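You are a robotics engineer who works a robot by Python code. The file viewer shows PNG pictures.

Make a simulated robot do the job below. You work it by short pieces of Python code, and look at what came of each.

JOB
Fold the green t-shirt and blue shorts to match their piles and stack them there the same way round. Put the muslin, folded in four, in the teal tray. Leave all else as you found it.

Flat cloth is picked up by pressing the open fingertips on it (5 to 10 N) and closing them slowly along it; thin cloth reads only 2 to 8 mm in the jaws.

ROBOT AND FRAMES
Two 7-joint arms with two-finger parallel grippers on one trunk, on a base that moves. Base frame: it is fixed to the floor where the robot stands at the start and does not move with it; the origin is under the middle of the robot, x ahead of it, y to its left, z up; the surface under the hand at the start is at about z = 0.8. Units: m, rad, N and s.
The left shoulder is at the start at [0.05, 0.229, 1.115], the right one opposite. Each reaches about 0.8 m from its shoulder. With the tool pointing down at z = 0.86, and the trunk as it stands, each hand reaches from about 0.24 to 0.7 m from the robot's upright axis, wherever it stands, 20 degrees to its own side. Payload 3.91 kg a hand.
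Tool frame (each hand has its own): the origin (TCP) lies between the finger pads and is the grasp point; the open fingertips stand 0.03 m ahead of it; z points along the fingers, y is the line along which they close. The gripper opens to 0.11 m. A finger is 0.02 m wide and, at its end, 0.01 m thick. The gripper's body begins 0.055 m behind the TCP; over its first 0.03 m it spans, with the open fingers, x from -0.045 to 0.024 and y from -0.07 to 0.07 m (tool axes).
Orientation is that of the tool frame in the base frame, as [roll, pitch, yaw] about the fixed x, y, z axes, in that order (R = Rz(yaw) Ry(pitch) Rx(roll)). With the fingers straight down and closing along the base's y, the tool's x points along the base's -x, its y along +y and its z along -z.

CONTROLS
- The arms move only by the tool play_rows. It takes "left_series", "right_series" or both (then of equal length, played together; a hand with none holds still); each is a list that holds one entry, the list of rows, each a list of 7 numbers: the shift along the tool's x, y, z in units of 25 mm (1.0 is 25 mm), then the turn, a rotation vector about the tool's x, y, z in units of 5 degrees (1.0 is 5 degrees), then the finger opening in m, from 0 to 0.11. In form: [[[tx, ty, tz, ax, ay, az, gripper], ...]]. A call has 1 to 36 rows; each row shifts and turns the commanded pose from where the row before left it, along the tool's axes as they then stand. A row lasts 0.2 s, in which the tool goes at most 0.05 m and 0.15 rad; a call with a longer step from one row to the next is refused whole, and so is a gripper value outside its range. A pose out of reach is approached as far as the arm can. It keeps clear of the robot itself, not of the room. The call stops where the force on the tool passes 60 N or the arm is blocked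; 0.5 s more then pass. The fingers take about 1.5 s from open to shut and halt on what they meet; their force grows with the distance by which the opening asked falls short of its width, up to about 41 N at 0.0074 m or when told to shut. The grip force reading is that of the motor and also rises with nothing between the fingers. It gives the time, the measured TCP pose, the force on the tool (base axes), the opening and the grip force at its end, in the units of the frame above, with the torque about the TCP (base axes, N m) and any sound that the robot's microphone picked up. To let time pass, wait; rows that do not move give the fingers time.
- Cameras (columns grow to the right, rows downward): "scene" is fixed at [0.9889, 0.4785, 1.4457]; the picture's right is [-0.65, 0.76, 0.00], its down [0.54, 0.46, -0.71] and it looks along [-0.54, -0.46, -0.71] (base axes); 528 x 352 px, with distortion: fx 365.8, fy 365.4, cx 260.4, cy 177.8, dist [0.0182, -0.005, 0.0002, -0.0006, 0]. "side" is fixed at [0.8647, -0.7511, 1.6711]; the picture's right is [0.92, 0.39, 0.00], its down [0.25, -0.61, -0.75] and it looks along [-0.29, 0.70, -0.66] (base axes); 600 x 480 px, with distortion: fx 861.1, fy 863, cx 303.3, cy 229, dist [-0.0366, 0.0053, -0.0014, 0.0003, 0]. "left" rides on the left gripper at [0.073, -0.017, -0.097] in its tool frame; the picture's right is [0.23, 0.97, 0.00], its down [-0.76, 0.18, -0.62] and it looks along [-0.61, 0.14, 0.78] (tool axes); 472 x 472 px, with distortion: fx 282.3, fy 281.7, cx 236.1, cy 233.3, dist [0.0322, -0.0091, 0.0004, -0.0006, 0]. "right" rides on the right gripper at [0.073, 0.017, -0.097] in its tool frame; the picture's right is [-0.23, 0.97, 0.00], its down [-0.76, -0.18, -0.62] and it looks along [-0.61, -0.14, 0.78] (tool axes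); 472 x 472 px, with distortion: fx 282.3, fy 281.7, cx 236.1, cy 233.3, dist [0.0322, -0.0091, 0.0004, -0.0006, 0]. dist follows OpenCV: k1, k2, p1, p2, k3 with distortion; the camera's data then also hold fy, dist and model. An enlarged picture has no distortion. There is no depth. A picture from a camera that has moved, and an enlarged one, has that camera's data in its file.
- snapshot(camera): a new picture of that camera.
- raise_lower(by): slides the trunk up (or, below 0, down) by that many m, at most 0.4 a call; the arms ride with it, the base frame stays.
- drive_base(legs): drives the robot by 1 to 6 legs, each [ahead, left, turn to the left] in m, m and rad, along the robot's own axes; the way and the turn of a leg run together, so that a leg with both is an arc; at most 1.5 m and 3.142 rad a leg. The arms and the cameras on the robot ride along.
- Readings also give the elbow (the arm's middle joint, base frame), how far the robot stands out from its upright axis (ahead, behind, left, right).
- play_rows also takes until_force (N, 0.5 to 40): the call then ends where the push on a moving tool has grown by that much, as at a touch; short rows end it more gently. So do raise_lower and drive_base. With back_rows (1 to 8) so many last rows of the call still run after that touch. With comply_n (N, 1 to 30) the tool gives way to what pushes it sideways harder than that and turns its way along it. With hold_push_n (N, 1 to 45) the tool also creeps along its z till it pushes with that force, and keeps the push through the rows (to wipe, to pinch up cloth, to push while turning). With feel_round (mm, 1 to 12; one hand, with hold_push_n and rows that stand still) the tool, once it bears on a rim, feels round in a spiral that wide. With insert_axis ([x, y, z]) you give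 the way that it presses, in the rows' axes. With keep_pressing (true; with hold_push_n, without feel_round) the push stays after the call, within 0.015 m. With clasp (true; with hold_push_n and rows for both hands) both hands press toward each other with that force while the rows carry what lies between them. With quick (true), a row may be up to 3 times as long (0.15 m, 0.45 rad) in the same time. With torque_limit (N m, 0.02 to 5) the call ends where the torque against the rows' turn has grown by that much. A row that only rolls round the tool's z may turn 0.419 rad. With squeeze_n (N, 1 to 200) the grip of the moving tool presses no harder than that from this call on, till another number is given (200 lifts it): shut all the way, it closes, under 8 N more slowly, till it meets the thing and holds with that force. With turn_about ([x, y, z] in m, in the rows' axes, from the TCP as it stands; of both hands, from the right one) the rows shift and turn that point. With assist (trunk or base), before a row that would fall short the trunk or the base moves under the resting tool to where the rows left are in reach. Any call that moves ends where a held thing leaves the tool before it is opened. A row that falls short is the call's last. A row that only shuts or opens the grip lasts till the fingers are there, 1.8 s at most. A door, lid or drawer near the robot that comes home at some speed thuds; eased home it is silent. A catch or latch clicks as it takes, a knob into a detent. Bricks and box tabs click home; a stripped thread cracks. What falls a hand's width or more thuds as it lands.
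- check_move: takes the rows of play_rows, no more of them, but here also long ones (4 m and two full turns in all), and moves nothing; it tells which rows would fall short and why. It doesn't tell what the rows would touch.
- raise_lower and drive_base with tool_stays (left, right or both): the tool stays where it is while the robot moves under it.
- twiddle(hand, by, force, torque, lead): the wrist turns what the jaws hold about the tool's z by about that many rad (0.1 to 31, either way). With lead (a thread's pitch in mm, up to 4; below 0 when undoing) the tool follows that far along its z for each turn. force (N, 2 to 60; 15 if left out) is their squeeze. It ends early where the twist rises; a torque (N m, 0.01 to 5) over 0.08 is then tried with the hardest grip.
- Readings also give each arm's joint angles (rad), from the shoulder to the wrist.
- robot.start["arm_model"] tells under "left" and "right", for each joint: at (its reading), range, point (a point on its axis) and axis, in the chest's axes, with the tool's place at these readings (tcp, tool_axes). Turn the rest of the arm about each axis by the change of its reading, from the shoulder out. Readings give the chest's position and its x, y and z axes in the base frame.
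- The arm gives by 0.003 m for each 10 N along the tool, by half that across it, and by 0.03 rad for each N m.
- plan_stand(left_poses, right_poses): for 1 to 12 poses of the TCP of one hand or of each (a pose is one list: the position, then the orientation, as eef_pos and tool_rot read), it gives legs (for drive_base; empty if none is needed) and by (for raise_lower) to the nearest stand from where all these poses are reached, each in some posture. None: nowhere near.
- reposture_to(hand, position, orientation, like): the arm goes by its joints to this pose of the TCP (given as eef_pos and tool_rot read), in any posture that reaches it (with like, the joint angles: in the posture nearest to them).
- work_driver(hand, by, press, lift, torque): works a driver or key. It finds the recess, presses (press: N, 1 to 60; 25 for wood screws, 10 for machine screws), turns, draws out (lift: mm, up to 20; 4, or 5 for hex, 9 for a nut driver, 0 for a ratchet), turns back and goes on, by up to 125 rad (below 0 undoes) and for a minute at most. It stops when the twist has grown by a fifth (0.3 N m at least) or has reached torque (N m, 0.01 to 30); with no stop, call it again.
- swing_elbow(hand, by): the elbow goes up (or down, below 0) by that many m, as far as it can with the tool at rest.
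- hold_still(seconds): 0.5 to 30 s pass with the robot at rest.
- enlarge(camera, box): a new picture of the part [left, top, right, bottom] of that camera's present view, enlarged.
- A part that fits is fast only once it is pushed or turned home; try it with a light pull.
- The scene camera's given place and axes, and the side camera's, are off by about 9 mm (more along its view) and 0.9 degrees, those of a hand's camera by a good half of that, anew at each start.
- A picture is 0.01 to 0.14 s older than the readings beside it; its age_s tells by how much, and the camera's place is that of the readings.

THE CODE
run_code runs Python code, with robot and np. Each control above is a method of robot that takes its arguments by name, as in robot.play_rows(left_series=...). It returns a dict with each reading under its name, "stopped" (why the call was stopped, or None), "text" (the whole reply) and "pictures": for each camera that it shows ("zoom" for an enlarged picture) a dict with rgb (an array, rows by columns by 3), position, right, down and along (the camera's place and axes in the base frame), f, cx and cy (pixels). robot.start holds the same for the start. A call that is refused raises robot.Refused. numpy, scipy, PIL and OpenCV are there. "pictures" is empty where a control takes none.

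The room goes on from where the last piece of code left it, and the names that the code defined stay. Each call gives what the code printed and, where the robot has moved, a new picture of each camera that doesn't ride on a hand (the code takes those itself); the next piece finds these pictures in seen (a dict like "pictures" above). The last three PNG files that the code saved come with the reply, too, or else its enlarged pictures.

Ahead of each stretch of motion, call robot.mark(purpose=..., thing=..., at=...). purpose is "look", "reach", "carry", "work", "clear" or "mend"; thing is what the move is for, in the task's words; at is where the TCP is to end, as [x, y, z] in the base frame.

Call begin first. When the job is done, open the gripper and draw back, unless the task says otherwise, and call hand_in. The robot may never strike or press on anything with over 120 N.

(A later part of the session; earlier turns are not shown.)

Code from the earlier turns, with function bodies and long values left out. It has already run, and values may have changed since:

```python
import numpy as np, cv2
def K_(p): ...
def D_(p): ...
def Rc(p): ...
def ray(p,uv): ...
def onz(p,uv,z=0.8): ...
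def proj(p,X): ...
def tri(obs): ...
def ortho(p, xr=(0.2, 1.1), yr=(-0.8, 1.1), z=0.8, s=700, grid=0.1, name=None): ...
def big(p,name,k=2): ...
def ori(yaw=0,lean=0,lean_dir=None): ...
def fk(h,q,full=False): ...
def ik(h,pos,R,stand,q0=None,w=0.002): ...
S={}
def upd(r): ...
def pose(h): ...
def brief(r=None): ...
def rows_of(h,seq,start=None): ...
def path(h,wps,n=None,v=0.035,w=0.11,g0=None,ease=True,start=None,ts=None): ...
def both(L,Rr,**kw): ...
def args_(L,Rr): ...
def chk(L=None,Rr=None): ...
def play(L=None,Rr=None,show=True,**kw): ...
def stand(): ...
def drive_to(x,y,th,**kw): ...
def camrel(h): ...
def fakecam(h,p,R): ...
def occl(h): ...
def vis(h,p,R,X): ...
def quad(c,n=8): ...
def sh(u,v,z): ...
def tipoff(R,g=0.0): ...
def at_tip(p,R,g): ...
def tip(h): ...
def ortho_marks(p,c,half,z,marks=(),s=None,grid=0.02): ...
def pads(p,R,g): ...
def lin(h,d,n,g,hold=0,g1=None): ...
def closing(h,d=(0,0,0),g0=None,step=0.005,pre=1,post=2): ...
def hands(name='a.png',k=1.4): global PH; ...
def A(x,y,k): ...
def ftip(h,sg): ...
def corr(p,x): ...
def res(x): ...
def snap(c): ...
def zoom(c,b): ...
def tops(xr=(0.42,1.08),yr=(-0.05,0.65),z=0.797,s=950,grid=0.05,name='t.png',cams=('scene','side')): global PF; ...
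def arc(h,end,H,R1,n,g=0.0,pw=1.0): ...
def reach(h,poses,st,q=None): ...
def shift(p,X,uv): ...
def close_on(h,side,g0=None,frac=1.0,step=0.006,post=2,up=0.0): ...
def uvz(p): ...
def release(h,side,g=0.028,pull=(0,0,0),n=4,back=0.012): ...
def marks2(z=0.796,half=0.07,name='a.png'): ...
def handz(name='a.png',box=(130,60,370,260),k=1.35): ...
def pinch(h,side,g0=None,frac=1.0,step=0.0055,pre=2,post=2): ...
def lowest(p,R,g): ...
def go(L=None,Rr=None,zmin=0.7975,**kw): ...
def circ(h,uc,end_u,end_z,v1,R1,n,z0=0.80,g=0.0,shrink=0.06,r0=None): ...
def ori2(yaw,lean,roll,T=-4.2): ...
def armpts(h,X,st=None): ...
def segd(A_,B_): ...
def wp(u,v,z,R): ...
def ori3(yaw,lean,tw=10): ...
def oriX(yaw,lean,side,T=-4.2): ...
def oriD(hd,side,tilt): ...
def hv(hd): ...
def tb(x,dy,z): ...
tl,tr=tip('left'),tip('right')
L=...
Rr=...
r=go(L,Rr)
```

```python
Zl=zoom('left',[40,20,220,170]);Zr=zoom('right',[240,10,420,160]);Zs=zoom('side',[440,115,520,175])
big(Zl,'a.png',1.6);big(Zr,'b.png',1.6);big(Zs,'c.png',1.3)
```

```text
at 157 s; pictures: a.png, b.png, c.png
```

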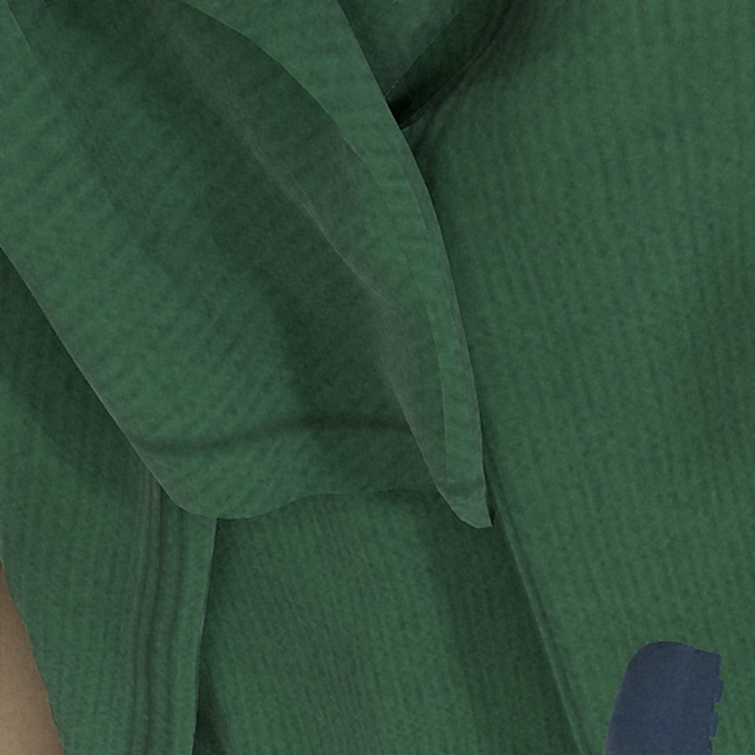

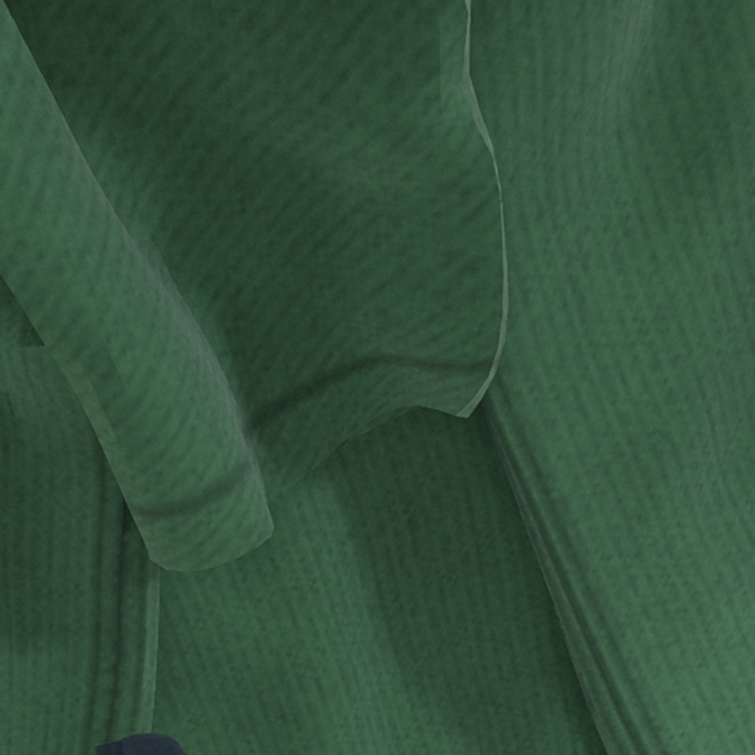

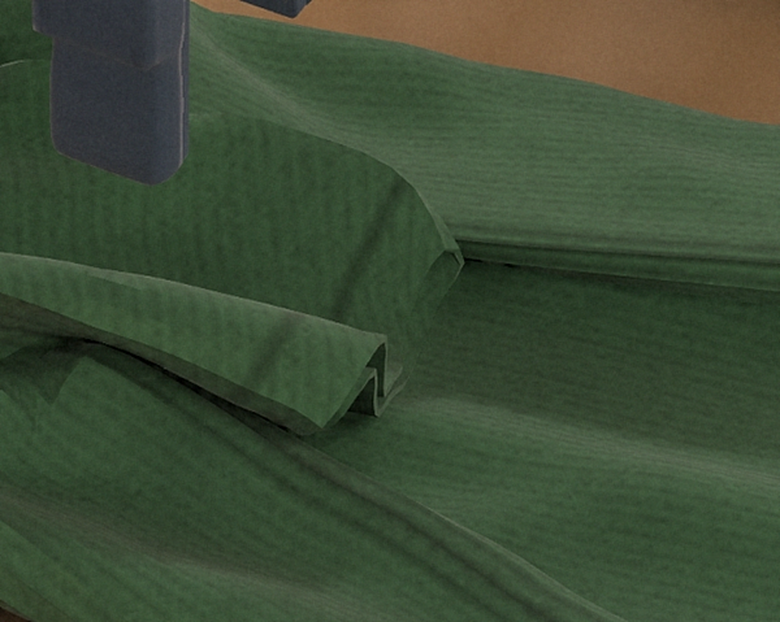

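```python
for nm,o in {'tip':[(Zl,A(490,526,1.6)),(Zr,A(467,417,1.6)),(Zs,A(463,260,1.3))],'hemline':[(Zl,A(452,445,1.6)),(Zr,A(494,366,1.6)),(Zs,A(402,176,1.3))],'ridge':[(Zr,A(272,530,1.6)),(Zs,A(386,336,1.3))]}.items():
    X,e=tri(o);print(nm,X.round(4),np.round(e,1))
print(onz(Zl,A(505,535,1.6),0.805),onz(Zr,A(490,410,1.6),0.805))
```

```text
tip [0.6937 0.5049 0.8111] [4.9 9.5 8.9]
hemline [0.6785 0.5063 0.8237] [21.5 16.1  9.8]
ridge [0.6898 0.4613 0.8207] [4.2 6.1]
[0.69703329 0.50362631 0.805     ] [0.69940465 0.51547107 0.805     ]
at 157 s; pictures: none, as the robot has not moved
```

```python
Rs=ori2(0,3,10)
L,Rr=both([at_tip([0.66,0.665,0.925],ori2(0,3,-14),0.034)],[at_tip([0.676,0.495,0.865],Rs,0.03),at_tip([0.680,0.505,0.83],Rs,0.03),at_tip([0.680,0.505,0.8085],Rs,0.03)],v=0.028)
robot.mark(purpose='mend',thing='green t-shirt',at=list(Rr[-1][0]))
r=go(L,Rr)
if r: handz(box=(0,0,400,280));big(zoom('side',[440,115,520,175]),'c.png',1.3)
```

```text
t 159.0 stopped None stand [ 0.303  0.48  -0.077  1.197]
  left [0.6625 0.6723 0.9541] z [ 0.03 -0.24 -0.97] y [ 0.07  0.97 -0.24] w 0.0343 gf 0.0 F [-0.2, -0.4, 0.0] q [ 1.43  1.23 -1.64  2.28  1.48 -1.22  1.04]
  right [0.6816 0.4998 0.8382] z [ 0.07  0.17 -0.98] y [0.07 0.98 0.17] w 0.0298 gf 0.2 F [0.0, 0.3, 0.6] q [ 1.47  0.14 -2.02  1.69 -1.81  0.96 -1.49]
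at 159 s; pictures: scene, side, a.png, c.png
```

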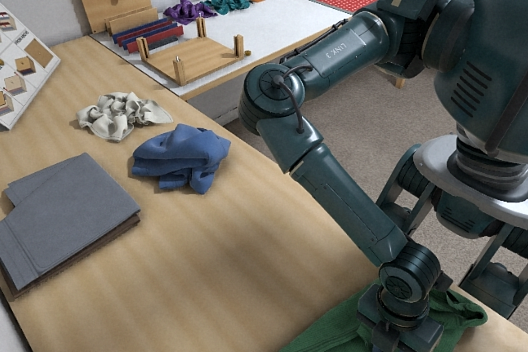

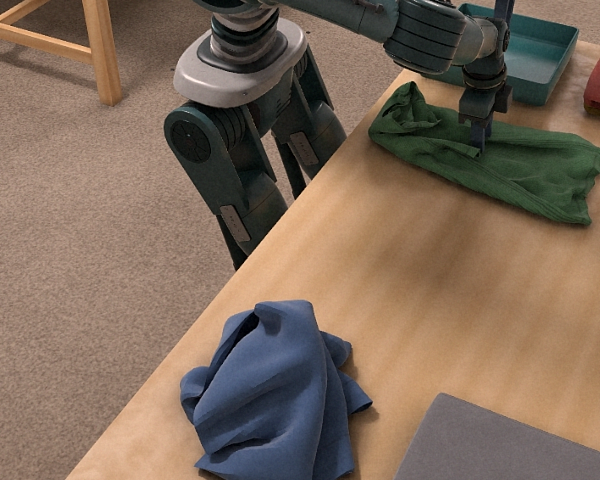

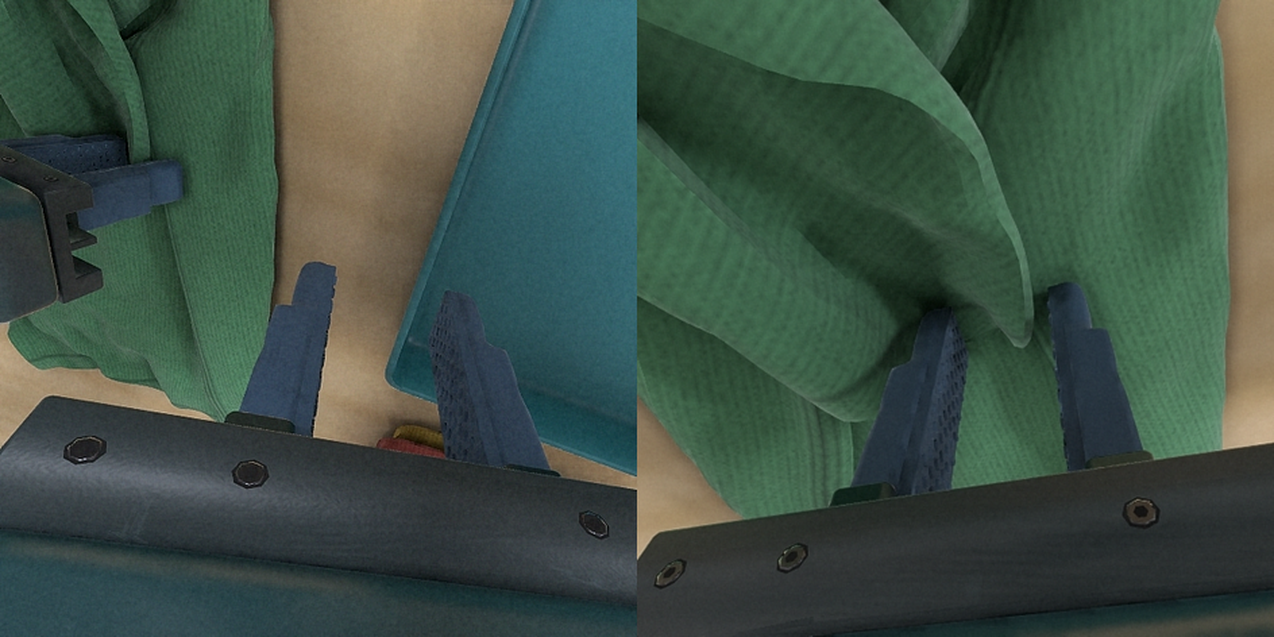

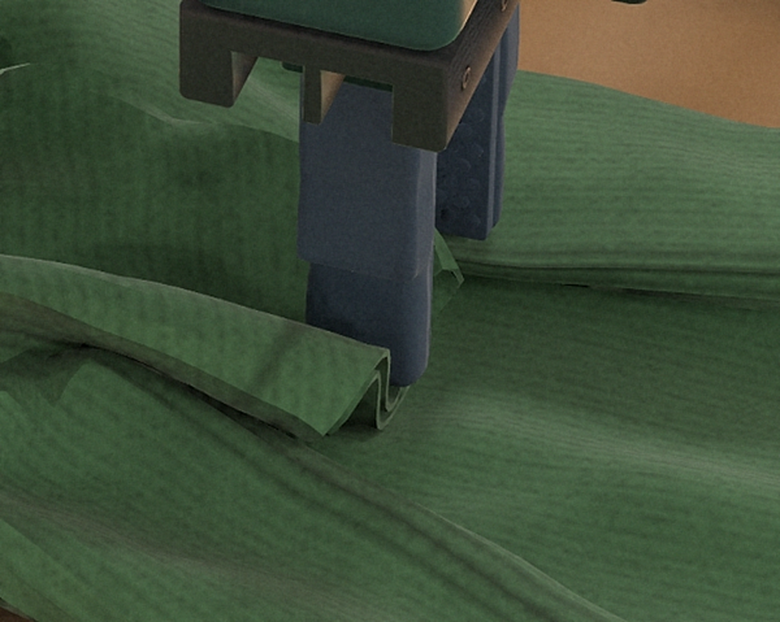

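```python
p,R=pose('right')
Rr=closing('right',np.array([-0.005,-0.008,-0.001]),g0=0.03,step=0.006,pre=0,post=2)
r=go(None,Rr)
if S['right_width']>0.0008:
    Rr=path('right',[at_tip([0.665,0.47,0.87],ori2(0,3,8),0),at_tip([0.635,0.37,0.895],ori2(-4,3,0),0),at_tip([0.60,0.285,0.86],ori2(-8,3,8),0)],g0=0)
    robot.mark(purpose='mend',thing='green t-shirt',at=list(Rr[-1][0]))
    r=go(None,Rr)
big(snap('left'),'a.png',1.6);big(zoom('side',[340,70,600,280]),'b.png',1.7);big(zoom('scene',[270,220,500,352]),'c.png',2.2)
```

```text
t 160.5 stopped None stand [ 0.303  0.48  -0.077  1.197]
  left [0.6626 0.6722 0.9541] z [ 0.03 -0.24 -0.97] y [ 0.07  0.97 -0.24] w 0.0343 gf 0.0 F [-0.2, -0.3, 0.0] q [ 1.43  1.23 -1.64  2.28  1.48 -1.22  1.04]
  right [0.6766 0.4922 0.8366] z [ 0.07  0.17 -0.98] y [0.07 0.98 0.18] w 0.0024 gf 41.2 F [0.3, 0.5, 0.1] q [ 1.47  0.16 -2.03  1.72 -1.83  0.95 -1.48]
t 163.2 stopped None stand [ 0.303  0.479 -0.077  1.192]
  left [0.6627 0.6723 0.9541] z [ 0.03 -0.24 -0.97] y [ 0.07  0.97 -0.24] w 0.0343 gf 0.0 F [-0.2, -0.2, -0.1] q [ 1.44  1.23 -1.64  2.28  1.49 -1.22  1.04]
  right [0.5981 0.2809 0.8899] z [ 0.06  0.13 -0.99] y [0.21 0.97 0.14] w 0.0024 gf 41.3 F [0.1, 0.5, -0.2] q [ 1.68  0.94 -2.17  2.34 -1.94  1.02 -1.53]
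at 164 s; pictures: scene, side, a.png, b.png, c.png
```

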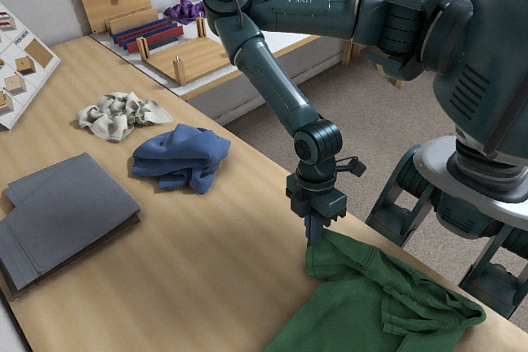

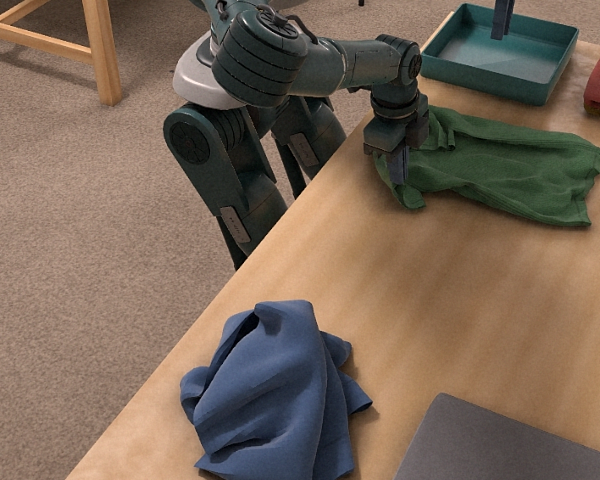

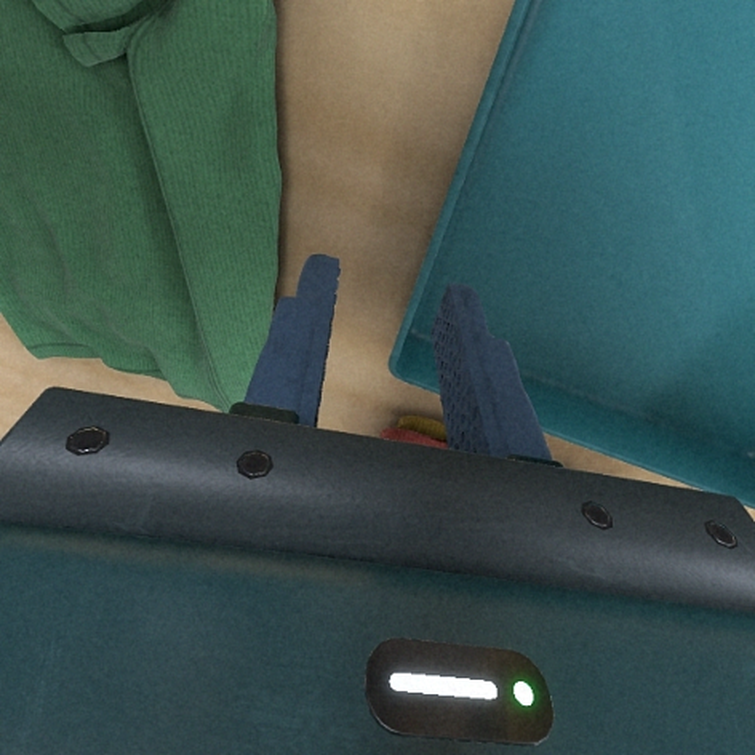

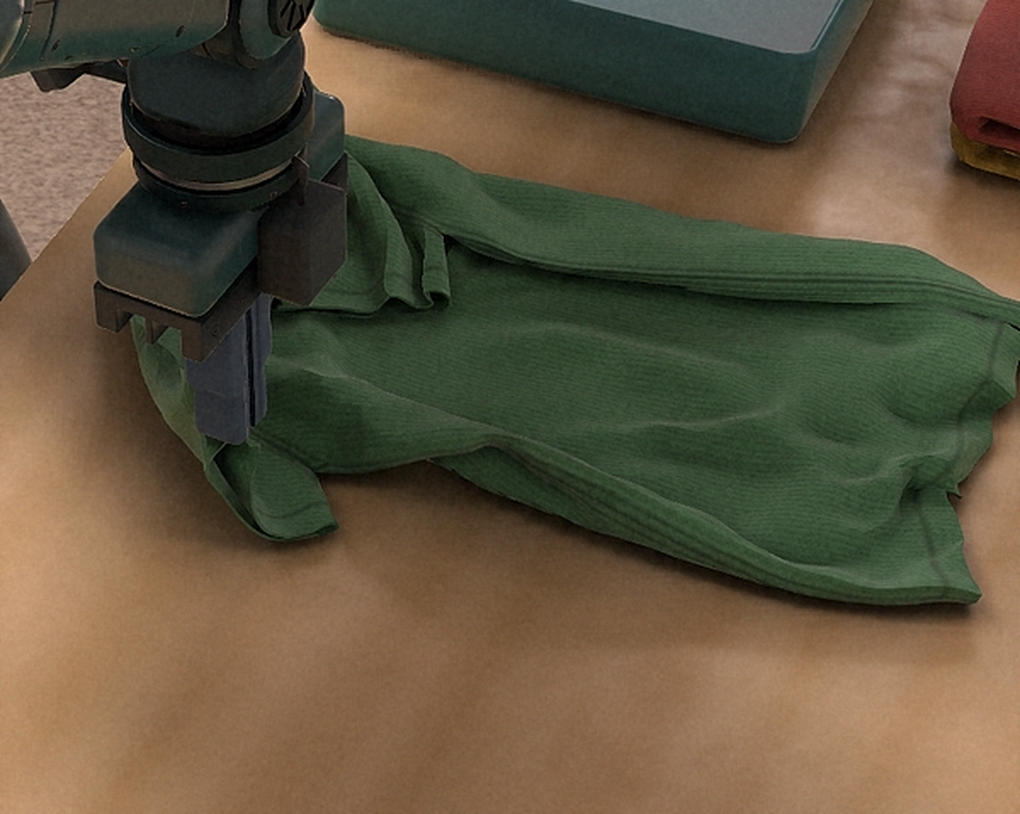

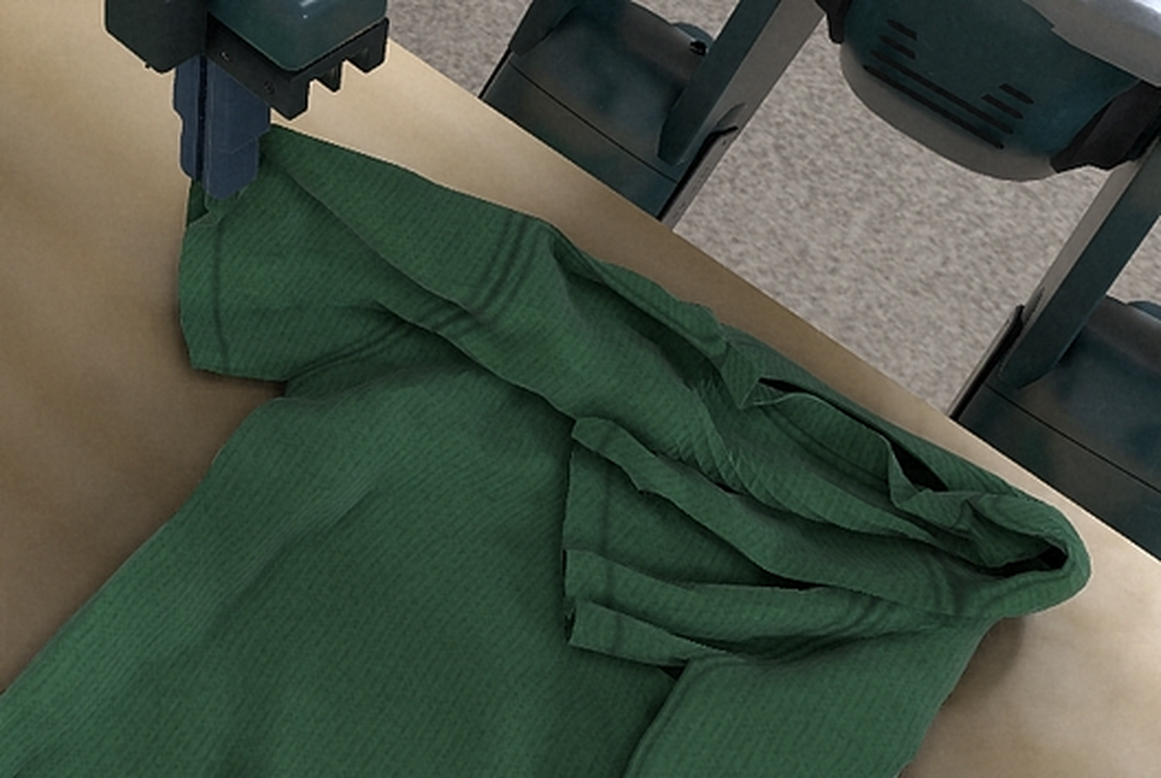

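```python
Zc=zoom('scene',[360,280,420,335])
print(onz(zoom('scene',[270,220,500,352]),A(580,425,2.2),0.815))
L=path('left',[at_tip([0.62,0.55,0.915],ori2(0,3,-6),0.03),at_tip([0.592,0.465,0.868],ori2(0,3,-4),0.03)])
robot.mark(purpose='mend',thing='green t-shirt',at=list(L[-1][0]))
r=go(L,None)
Zl=zoom('left',[100,0,360,240]);big(Zl,'a.png',1.8);big(Zc,'b.png',1.6)
```

```text
[0.57778355 0.43373555 0.815     ]
t 166.2 stopped None stand [ 0.303  0.479 -0.077  1.19 ]
  left [0.5941 0.4671 0.8976] z [ 0.04 -0.07 -1.  ] y [ 0.07  1.   -0.07] w 0.0312 gf 0.1 F [0.2, -0.1, 0.2] q [ 1.34  0.35 -1.74  2.14  1.19 -1.43  1.84]
  right [0.5985 0.2804 0.8904] z [ 0.06  0.13 -0.99] y [0.21 0.97 0.14] w 0.0024 gf 40.9 F [-0.2, 0.4, -0.3] q [ 1.69  0.94 -2.17  2.34 -1.93  1.02 -1.54]
at 166 s; pictures: scene, side, a.png, b.png
```

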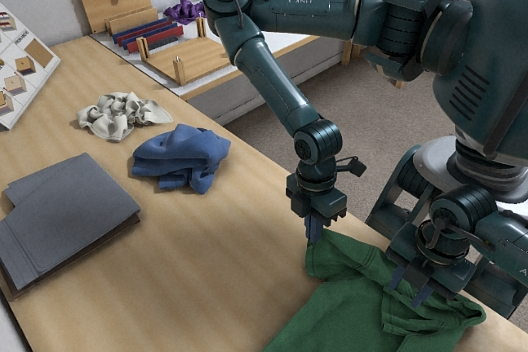

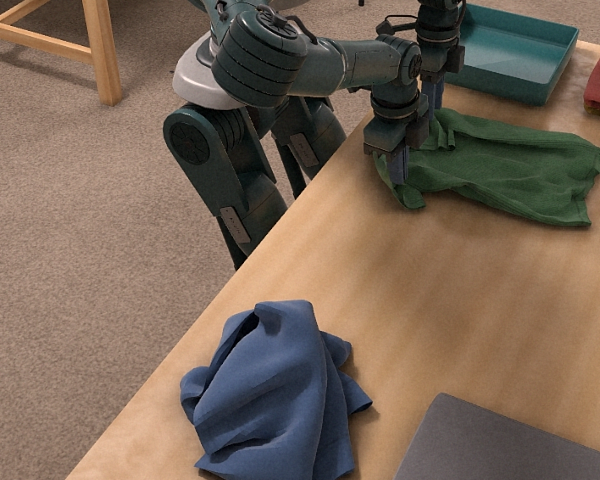

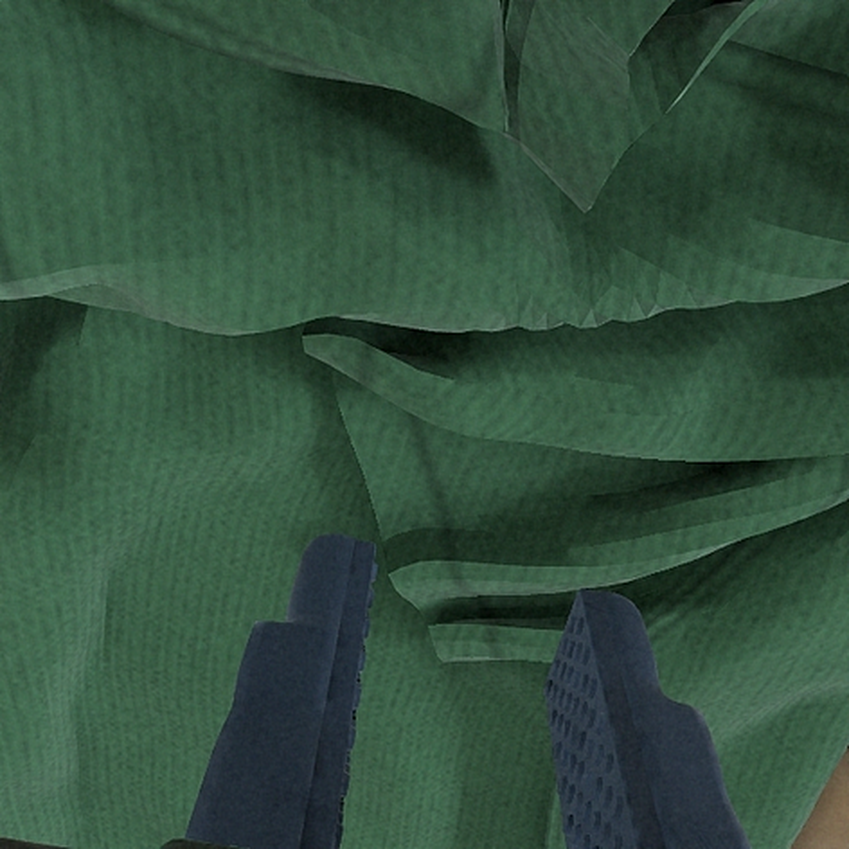

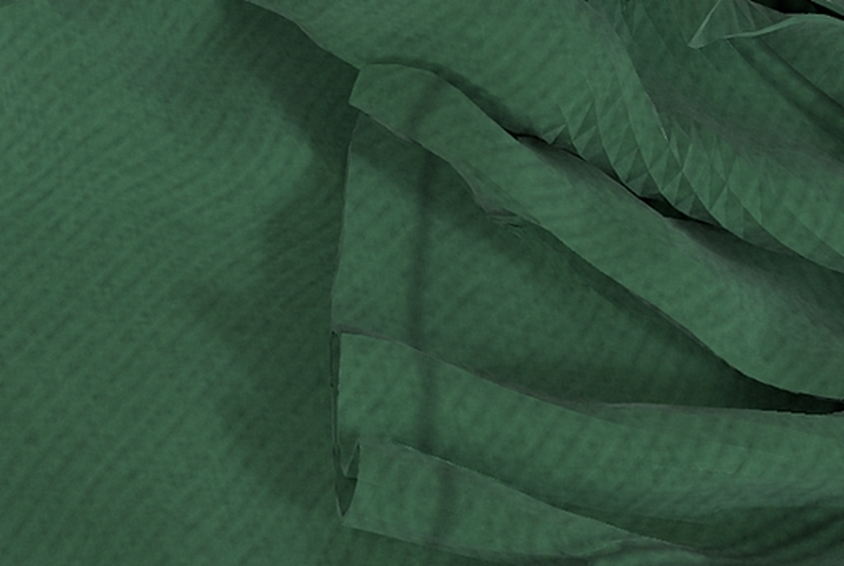

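```python
for nm,o in {'tipA':[(Zl,A(303,337,1.8)),(Zc,A(360,68,1.6))],'tipB':[(Zl,A(305,351,1.8)),(Zc,A(349,101,1.6))],'ridge':[(Zl,A(390,574,1.8)),(Zc,A(335,331,1.6))],'ridge2':[(Zl,A(429,626,1.8)),(Zc,A(360,443,1.6))],'pleat':[(Zl,A(528,328,1.8)),(Zc,A(550,140,1.6))],'cuff':[(Zl,A(336,385,1.8)),(Zc,A(352,135,1.6))]}.items():
    X,e=tri(o);print(nm,X.round(4),np.round(e,1))
```

```text
tipA [0.5734 0.4305 0.8101] [3.2 3.8]
tipB [0.5774 0.431  0.8052] [5.4 6.7]
ridge [0.6207 0.4517 0.8075] [0.7 1.1]
ridge2 [0.6342 0.4634 0.8042] [3.2 5.4]
pleat [0.5643 0.4676 0.8112] [ 9.5 12.1]
cuff [0.5829 0.436  0.8043] [1.2 1.4]
at 166 s; pictures: none, as the robot has not moved
```

```python
Rs=ori2(4,3,2)
L=path('left',[at_tip([0.585,0.442,0.835],Rs,0.032),at_tip([0.5845,0.441,0.810],Rs,0.032)],v=0.025)
r=go(L,None)
if r:
    r=go(lin('left',[0,0,-0.003],1,0.032,5),None,hold_push_n=4)
    print(tip('left'));big(zoom('left',[130,70,350,240]),'a.png',1.8);big(zoom('scene',[360,280,420,335]),'b.png',1.4)
```

```text
t 167.5 stopped None stand [ 0.303  0.48  -0.077  1.189]
  left [0.5872 0.4401 0.84  ] z [ 0.06  0.03 -1.  ] y [0.01 1.   0.03] w 0.0312 gf 0.0 F [-0.2, -0.1, 0.2] q [ 1.25  0.18 -1.84  1.95  1.11 -1.44  1.93]
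  right [0.5988 0.2802 0.89  ] z [ 0.06  0.13 -0.99] y [0.21 0.97 0.14] w 0.0024 gf 41.2 F [0.1, 0.4, 0.0] q [ 1.69  0.94 -2.17  2.34 -1.93  1.03 -1.54]
t 169.0 stopped None stand [ 0.303  0.48  -0.077  1.189]
  left [0.5869 0.4401 0.8345] z [ 0.06  0.03 -1.  ] y [0.01 1.   0.03] w 0.0312 gf 0.3 F [-0.2, 0.0, 3.3] q [ 1.24  0.17 -1.85  1.94  1.1  -1.44  1.93]
  right [0.5987 0.2803 0.8902] z [ 0.06  0.13 -0.99] y [0.21 0.97 0.14] w 0.0024 gf 41.1 F [0.2, 0.5, -0.3] q [ 1.69  0.94 -2.17  2.34 -1.93  1.03 -1.54]
[0.58478776 0.44097584 0.80433867]
at 169 s; pictures: scene, side, a.png, b.png
```

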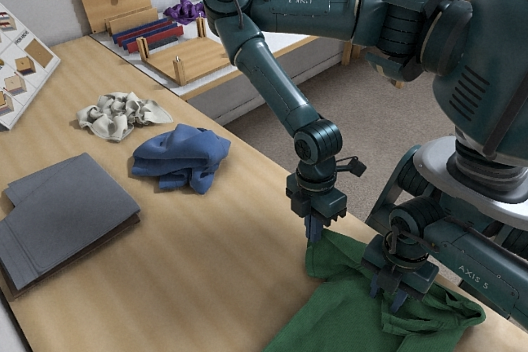

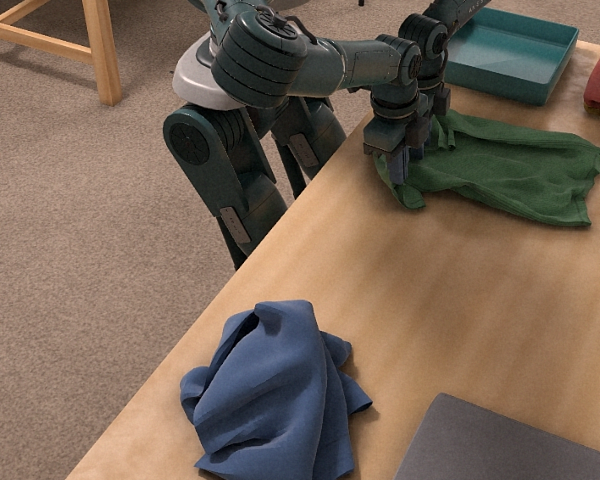

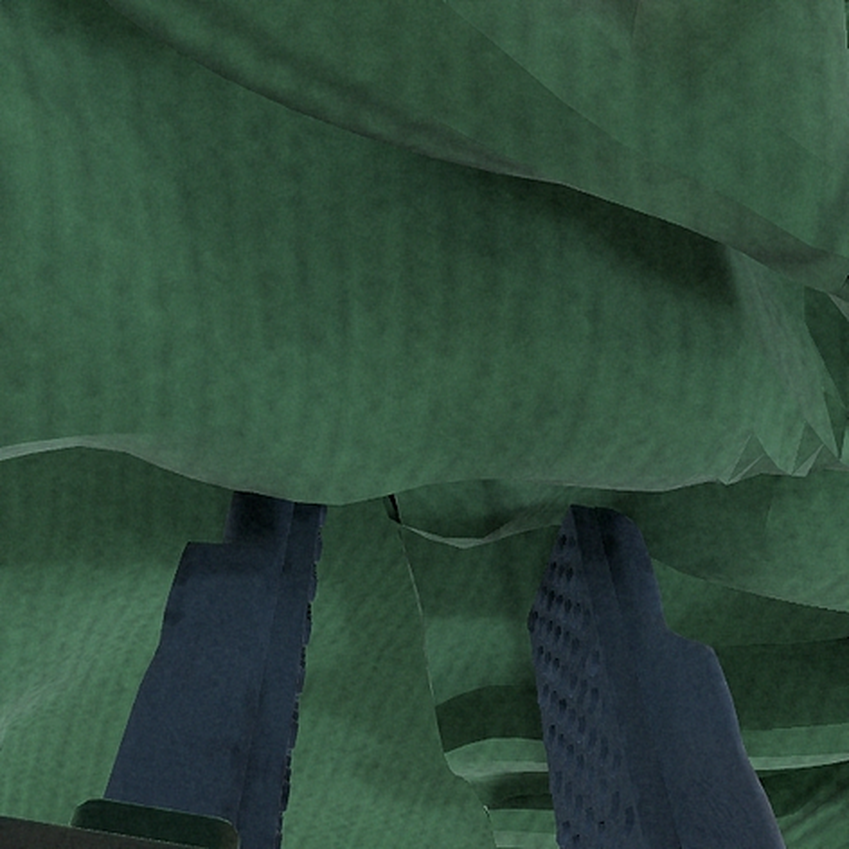

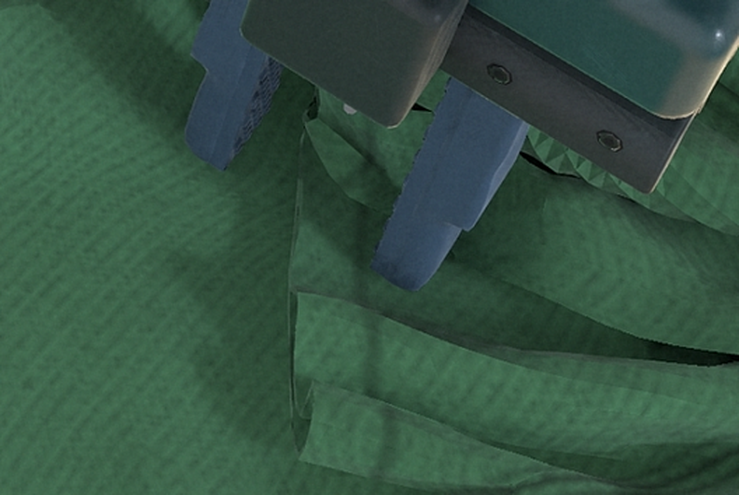

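```python
p,R=pose('left')
r=go(closing('left',np.array([0.0,0.0135,0.0]),g0=0.031,step=0.006,pre=0,post=2),None)
if S['left_width']>0.0008:
    L=path('left',[at_tip([0.592,0.475,0.85],ori2(2,3,0),0),at_tip([0.60,0.56,0.90],ori2(0,3,0),0)],g0=0)
    robot.mark(purpose='mend',thing='green t-shirt',at=list(L[-1][0]))
    r=go(L,None)
hands('a.png');big(zoom('side',[340,50,600,260]),'b.png',1.7);big(zoom('scene',[270,220,528,352]),'c.png',2.2)
```

```text
t 170.5 stopped None stand [ 0.303  0.48  -0.077  1.189]
  left [0.587  0.4529 0.8347] z [ 0.06  0.03 -1.  ] y [0.01 1.   0.03] w 0.0029 gf 41.0 F [-0.3, -1.8, 4.9] q [ 1.25  0.22 -1.86  1.98  1.09 -1.44  1.93]
  right [0.5987 0.2802 0.8902] z [ 0.06  0.13 -0.99] y [0.21 0.97 0.14] w 0.0024 gf 40.8 F [0.0, 0.2, -0.1] q [ 1.69  0.94 -2.17  2.34 -1.93  1.03 -1.54]
t 172.4 stopped None stand [ 0.303  0.48  -0.077  1.191]
  left [0.601  0.5604 0.9293] z [ 0.05 -0.   -1.  ] y [0.07 1.   0.  ] w 0.0029 gf 41.2 F [0.0, -0.4, 0.0] q [ 1.44  0.65 -1.74  2.35  1.28 -1.48  1.73]
  right [0.5988 0.2802 0.8902] z [ 0.06  0.13 -0.99] y [0.21 0.97 0.14] w 0.0024 gf 40.6 F [-0.3, 0.6, 0.0] q [ 1.69  0.94 -2.17  2.34 -1.93  1.02 -1.54]
at 173 s; pictures: scene, side, a.png, b.png, c.png
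```

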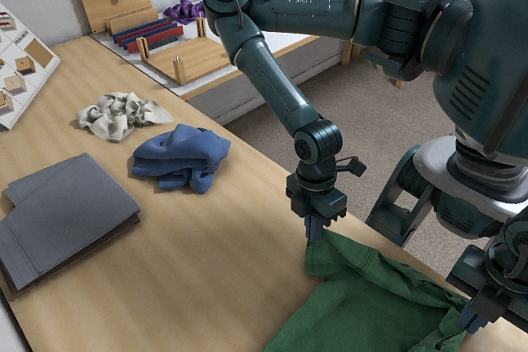

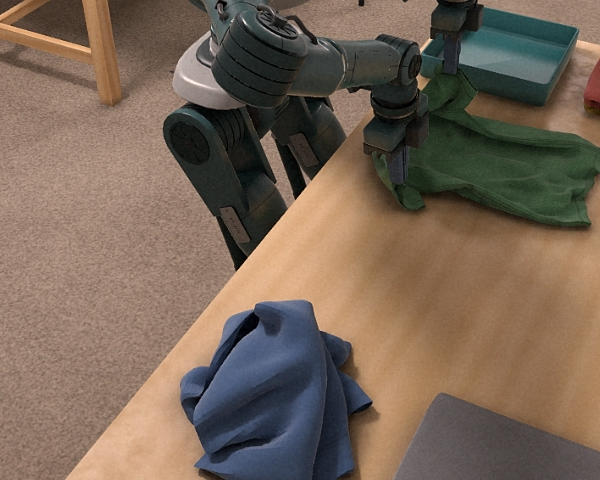

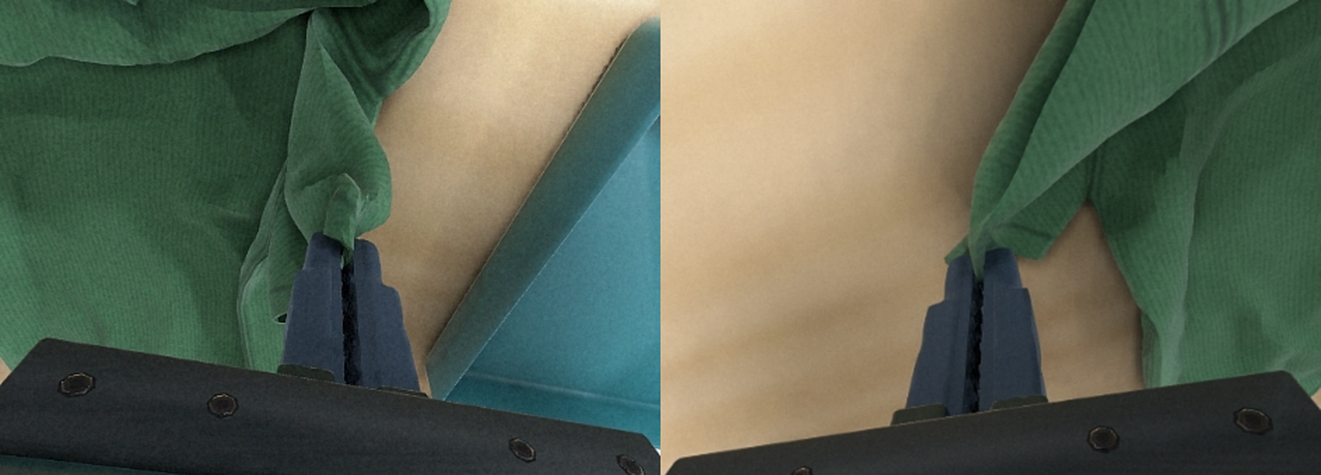

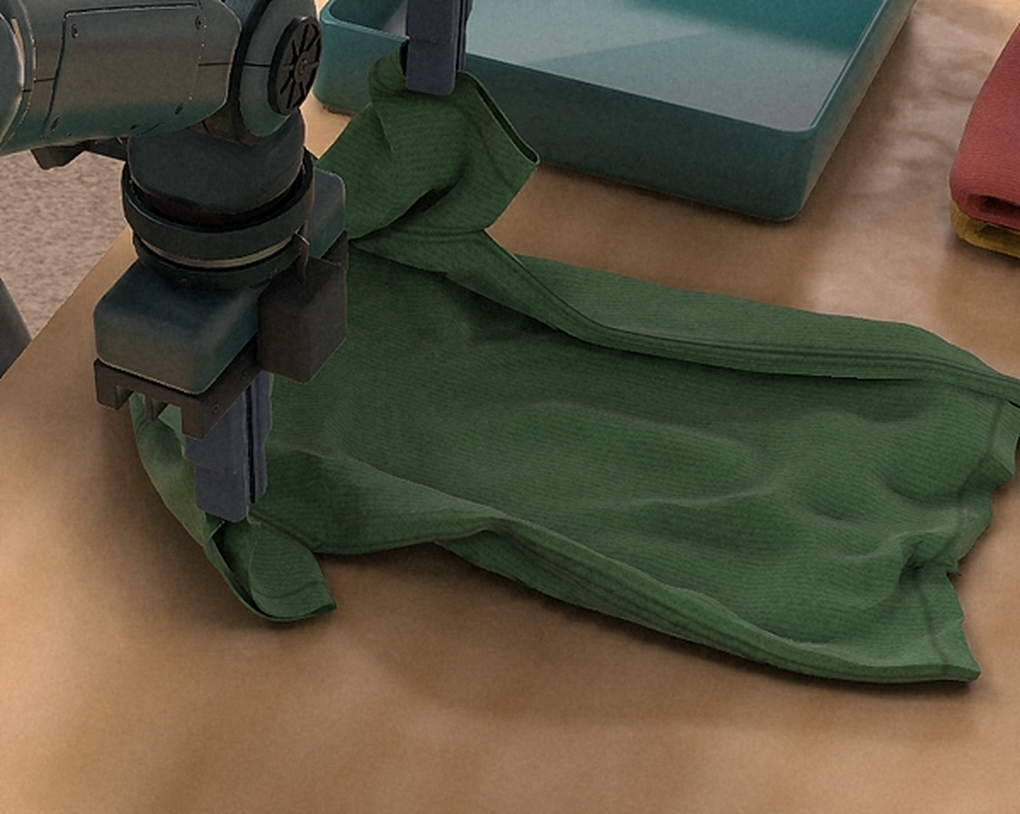

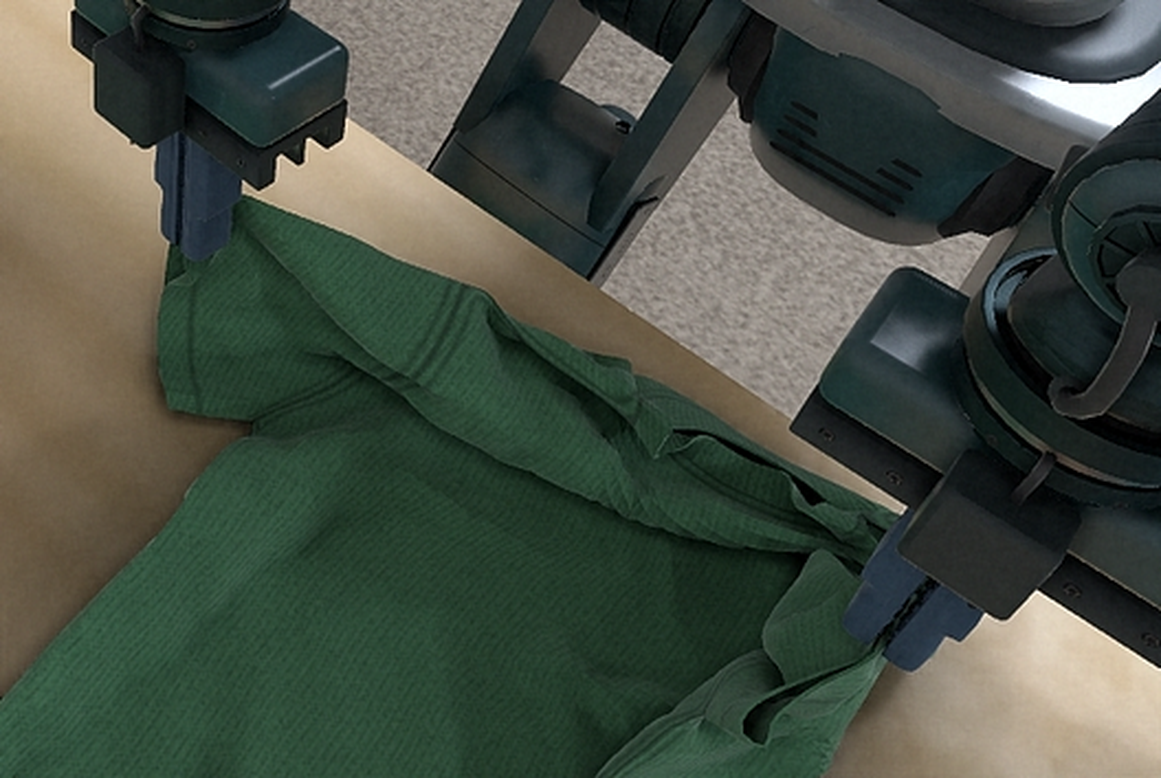

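```python
L,Rr=both([at_tip([0.612,0.605,0.895],ori2(3,3,-8),0),at_tip([0.625,0.632,0.87],ori2(5,3,-15),0)],[at_tip([0.59,0.21,0.875],ori2(-8,3,12),0),at_tip([0.586,0.135,0.865],ori2(-8,3,15),0)],gl=0,gr=0,v=0.022)
robot.mark(purpose='mend',thing='green t-shirt',at=list(L[-1][0]))
r=go(L,Rr)
big(zoom('side',[320,50,600,300]),'b.png',1.7);big(zoom('scene',[220,160,528,352]),'c.png',2.2);tops(xr=(0.42,1.08),yr=(0.05,0.75))
```

```text
t 175.1 stopped None stand [ 0.303  0.48  -0.077  1.191]
  left [0.6269 0.6403 0.898 ] z [ 0.04 -0.26 -0.96] y [-0.02  0.96 -0.26] w 0.0026 gf 40.6 F [-0.4, -0.9, 0.0] q [ 1.32  1.16 -1.76  2.35  1.24 -1.09  1.33]
  right [0.5852 0.1273 0.8932] z [ 0.07  0.25 -0.96] y [0.21 0.94 0.26] w 0.0024 gf 40.1 F [-0.1, 1.0, 0.0] q [ 1.71  1.57 -2.14  2.2  -1.63  1.03 -2.41]
at 176 s; pictures: scene, side, b.png, c.png, t.png
```

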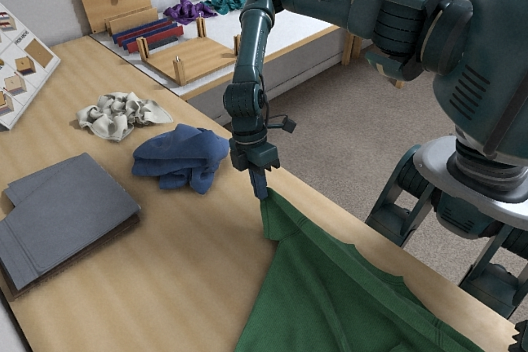

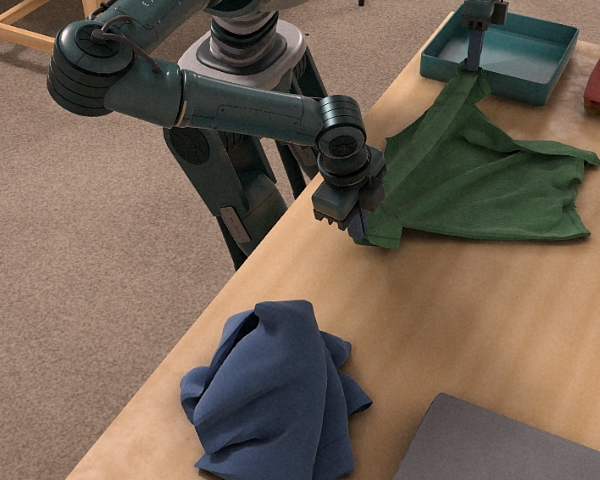

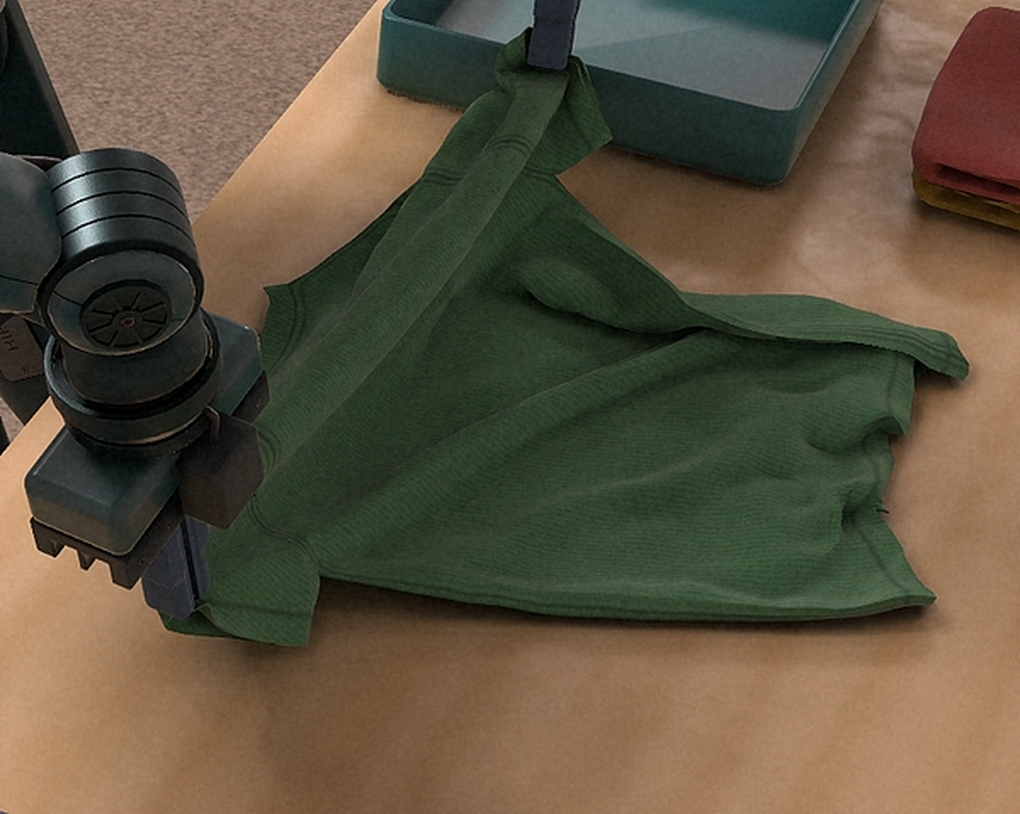

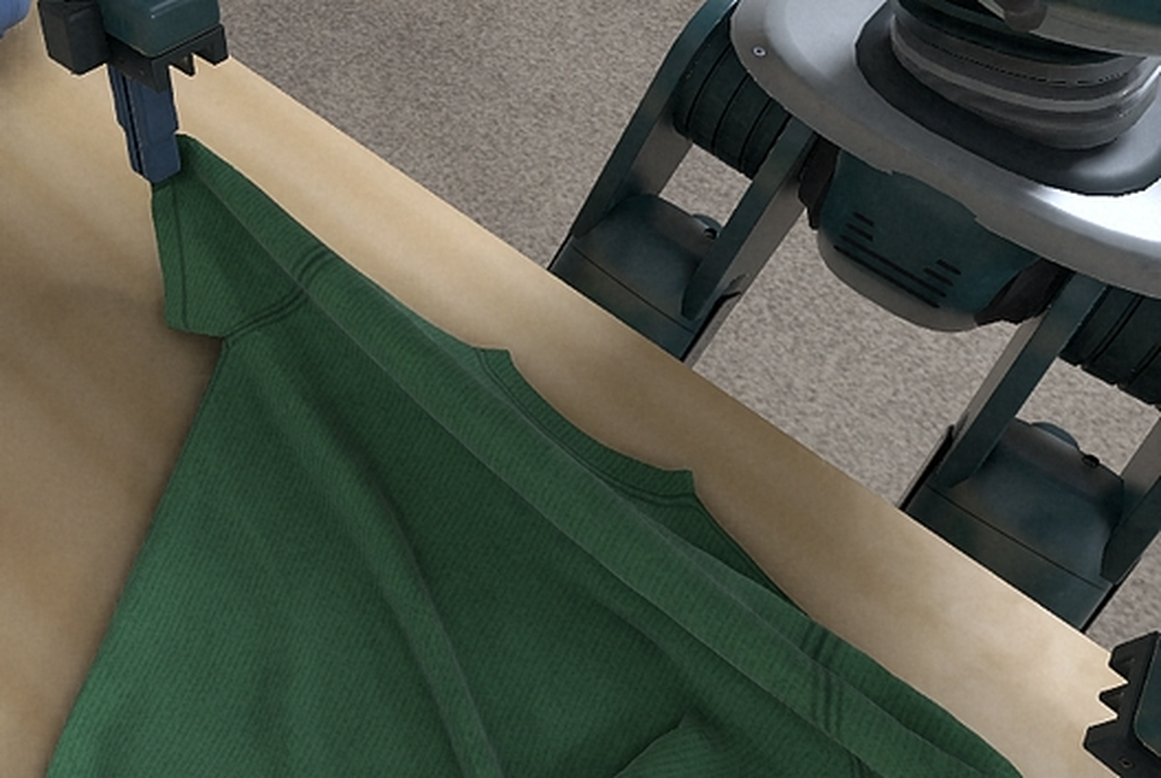

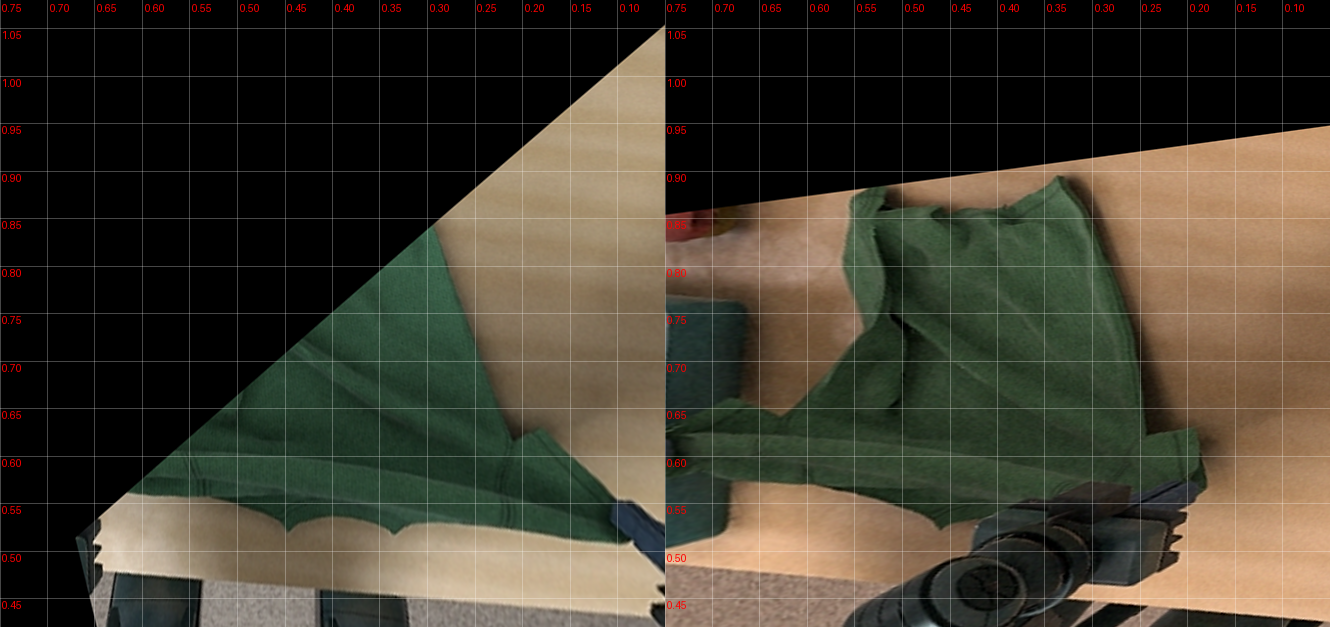

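```python
L,Rr=both([at_tip([0.650,0.610,0.812],ori2(5,3,-8),0)],[at_tip([0.610,0.100,0.812],ori2(-8,3,8),0)],gl=0,gr=0,n=7)
for X,sg in((L,1),(Rr,-1)):
    p,R,_=X[-1]
    X+=[(p+[0,sg*0.002,0.003],R,0.012),(p+[0,sg*0.003,0.012],R,0.026),(p+[0.0,sg*0.002,0.028],R,0.034)]
RLh=ori2(0,22,-3);RRh=ori2(0,22,3)
L+=path('left',[at_tip([0.74,0.58,0.885],ori2(2,12,-6),0.034),at_tip([0.87,0.545,0.875],RLh,0.034)],n=11,start=L[-1][:2],g0=0.034)
Rr+=path('right',[at_tip([0.72,0.19,0.885],ori2(-4,12,6),0.034),at_tip([0.87,0.305,0.875],RRh,0.034)],n=11,start=Rr[-1][:2],g0=0.034)
robot.mark(purpose='mend',thing='green t-shirt',at=list(L[-1][0]))
r=go(L,Rr)
if r:
    hands('a.png');big(zoom('side',[480,130,600,270]),'b.png',1.7);tops(xr=(0.42,1.08),yr=(0.02,0.72))
```

```text
t 180.6 stopped None stand [ 0.303  0.48  -0.077  1.191]
  left [0.8671 0.5458 0.9061] z [ 0.37 -0.08 -0.93] y [ 0.07  1.   -0.05] w 0.0343 gf 0.2 F [-0.3, -0.6, 0.7] q [ 1.43  0.51 -1.72  1.55  1.11 -1.14  1.19]
  right [0.8674 0.3034 0.9078] z [ 0.38  0.03 -0.92] y [0.07 1.   0.06] w 0.0343 gf 0.0 F [-0.4, 0.0, 0.3] q [ 1.56  0.52 -1.9   1.49 -1.9   1.   -2.01]
at 181 s; pictures: scene, side, a.png, b.png, t.png
```

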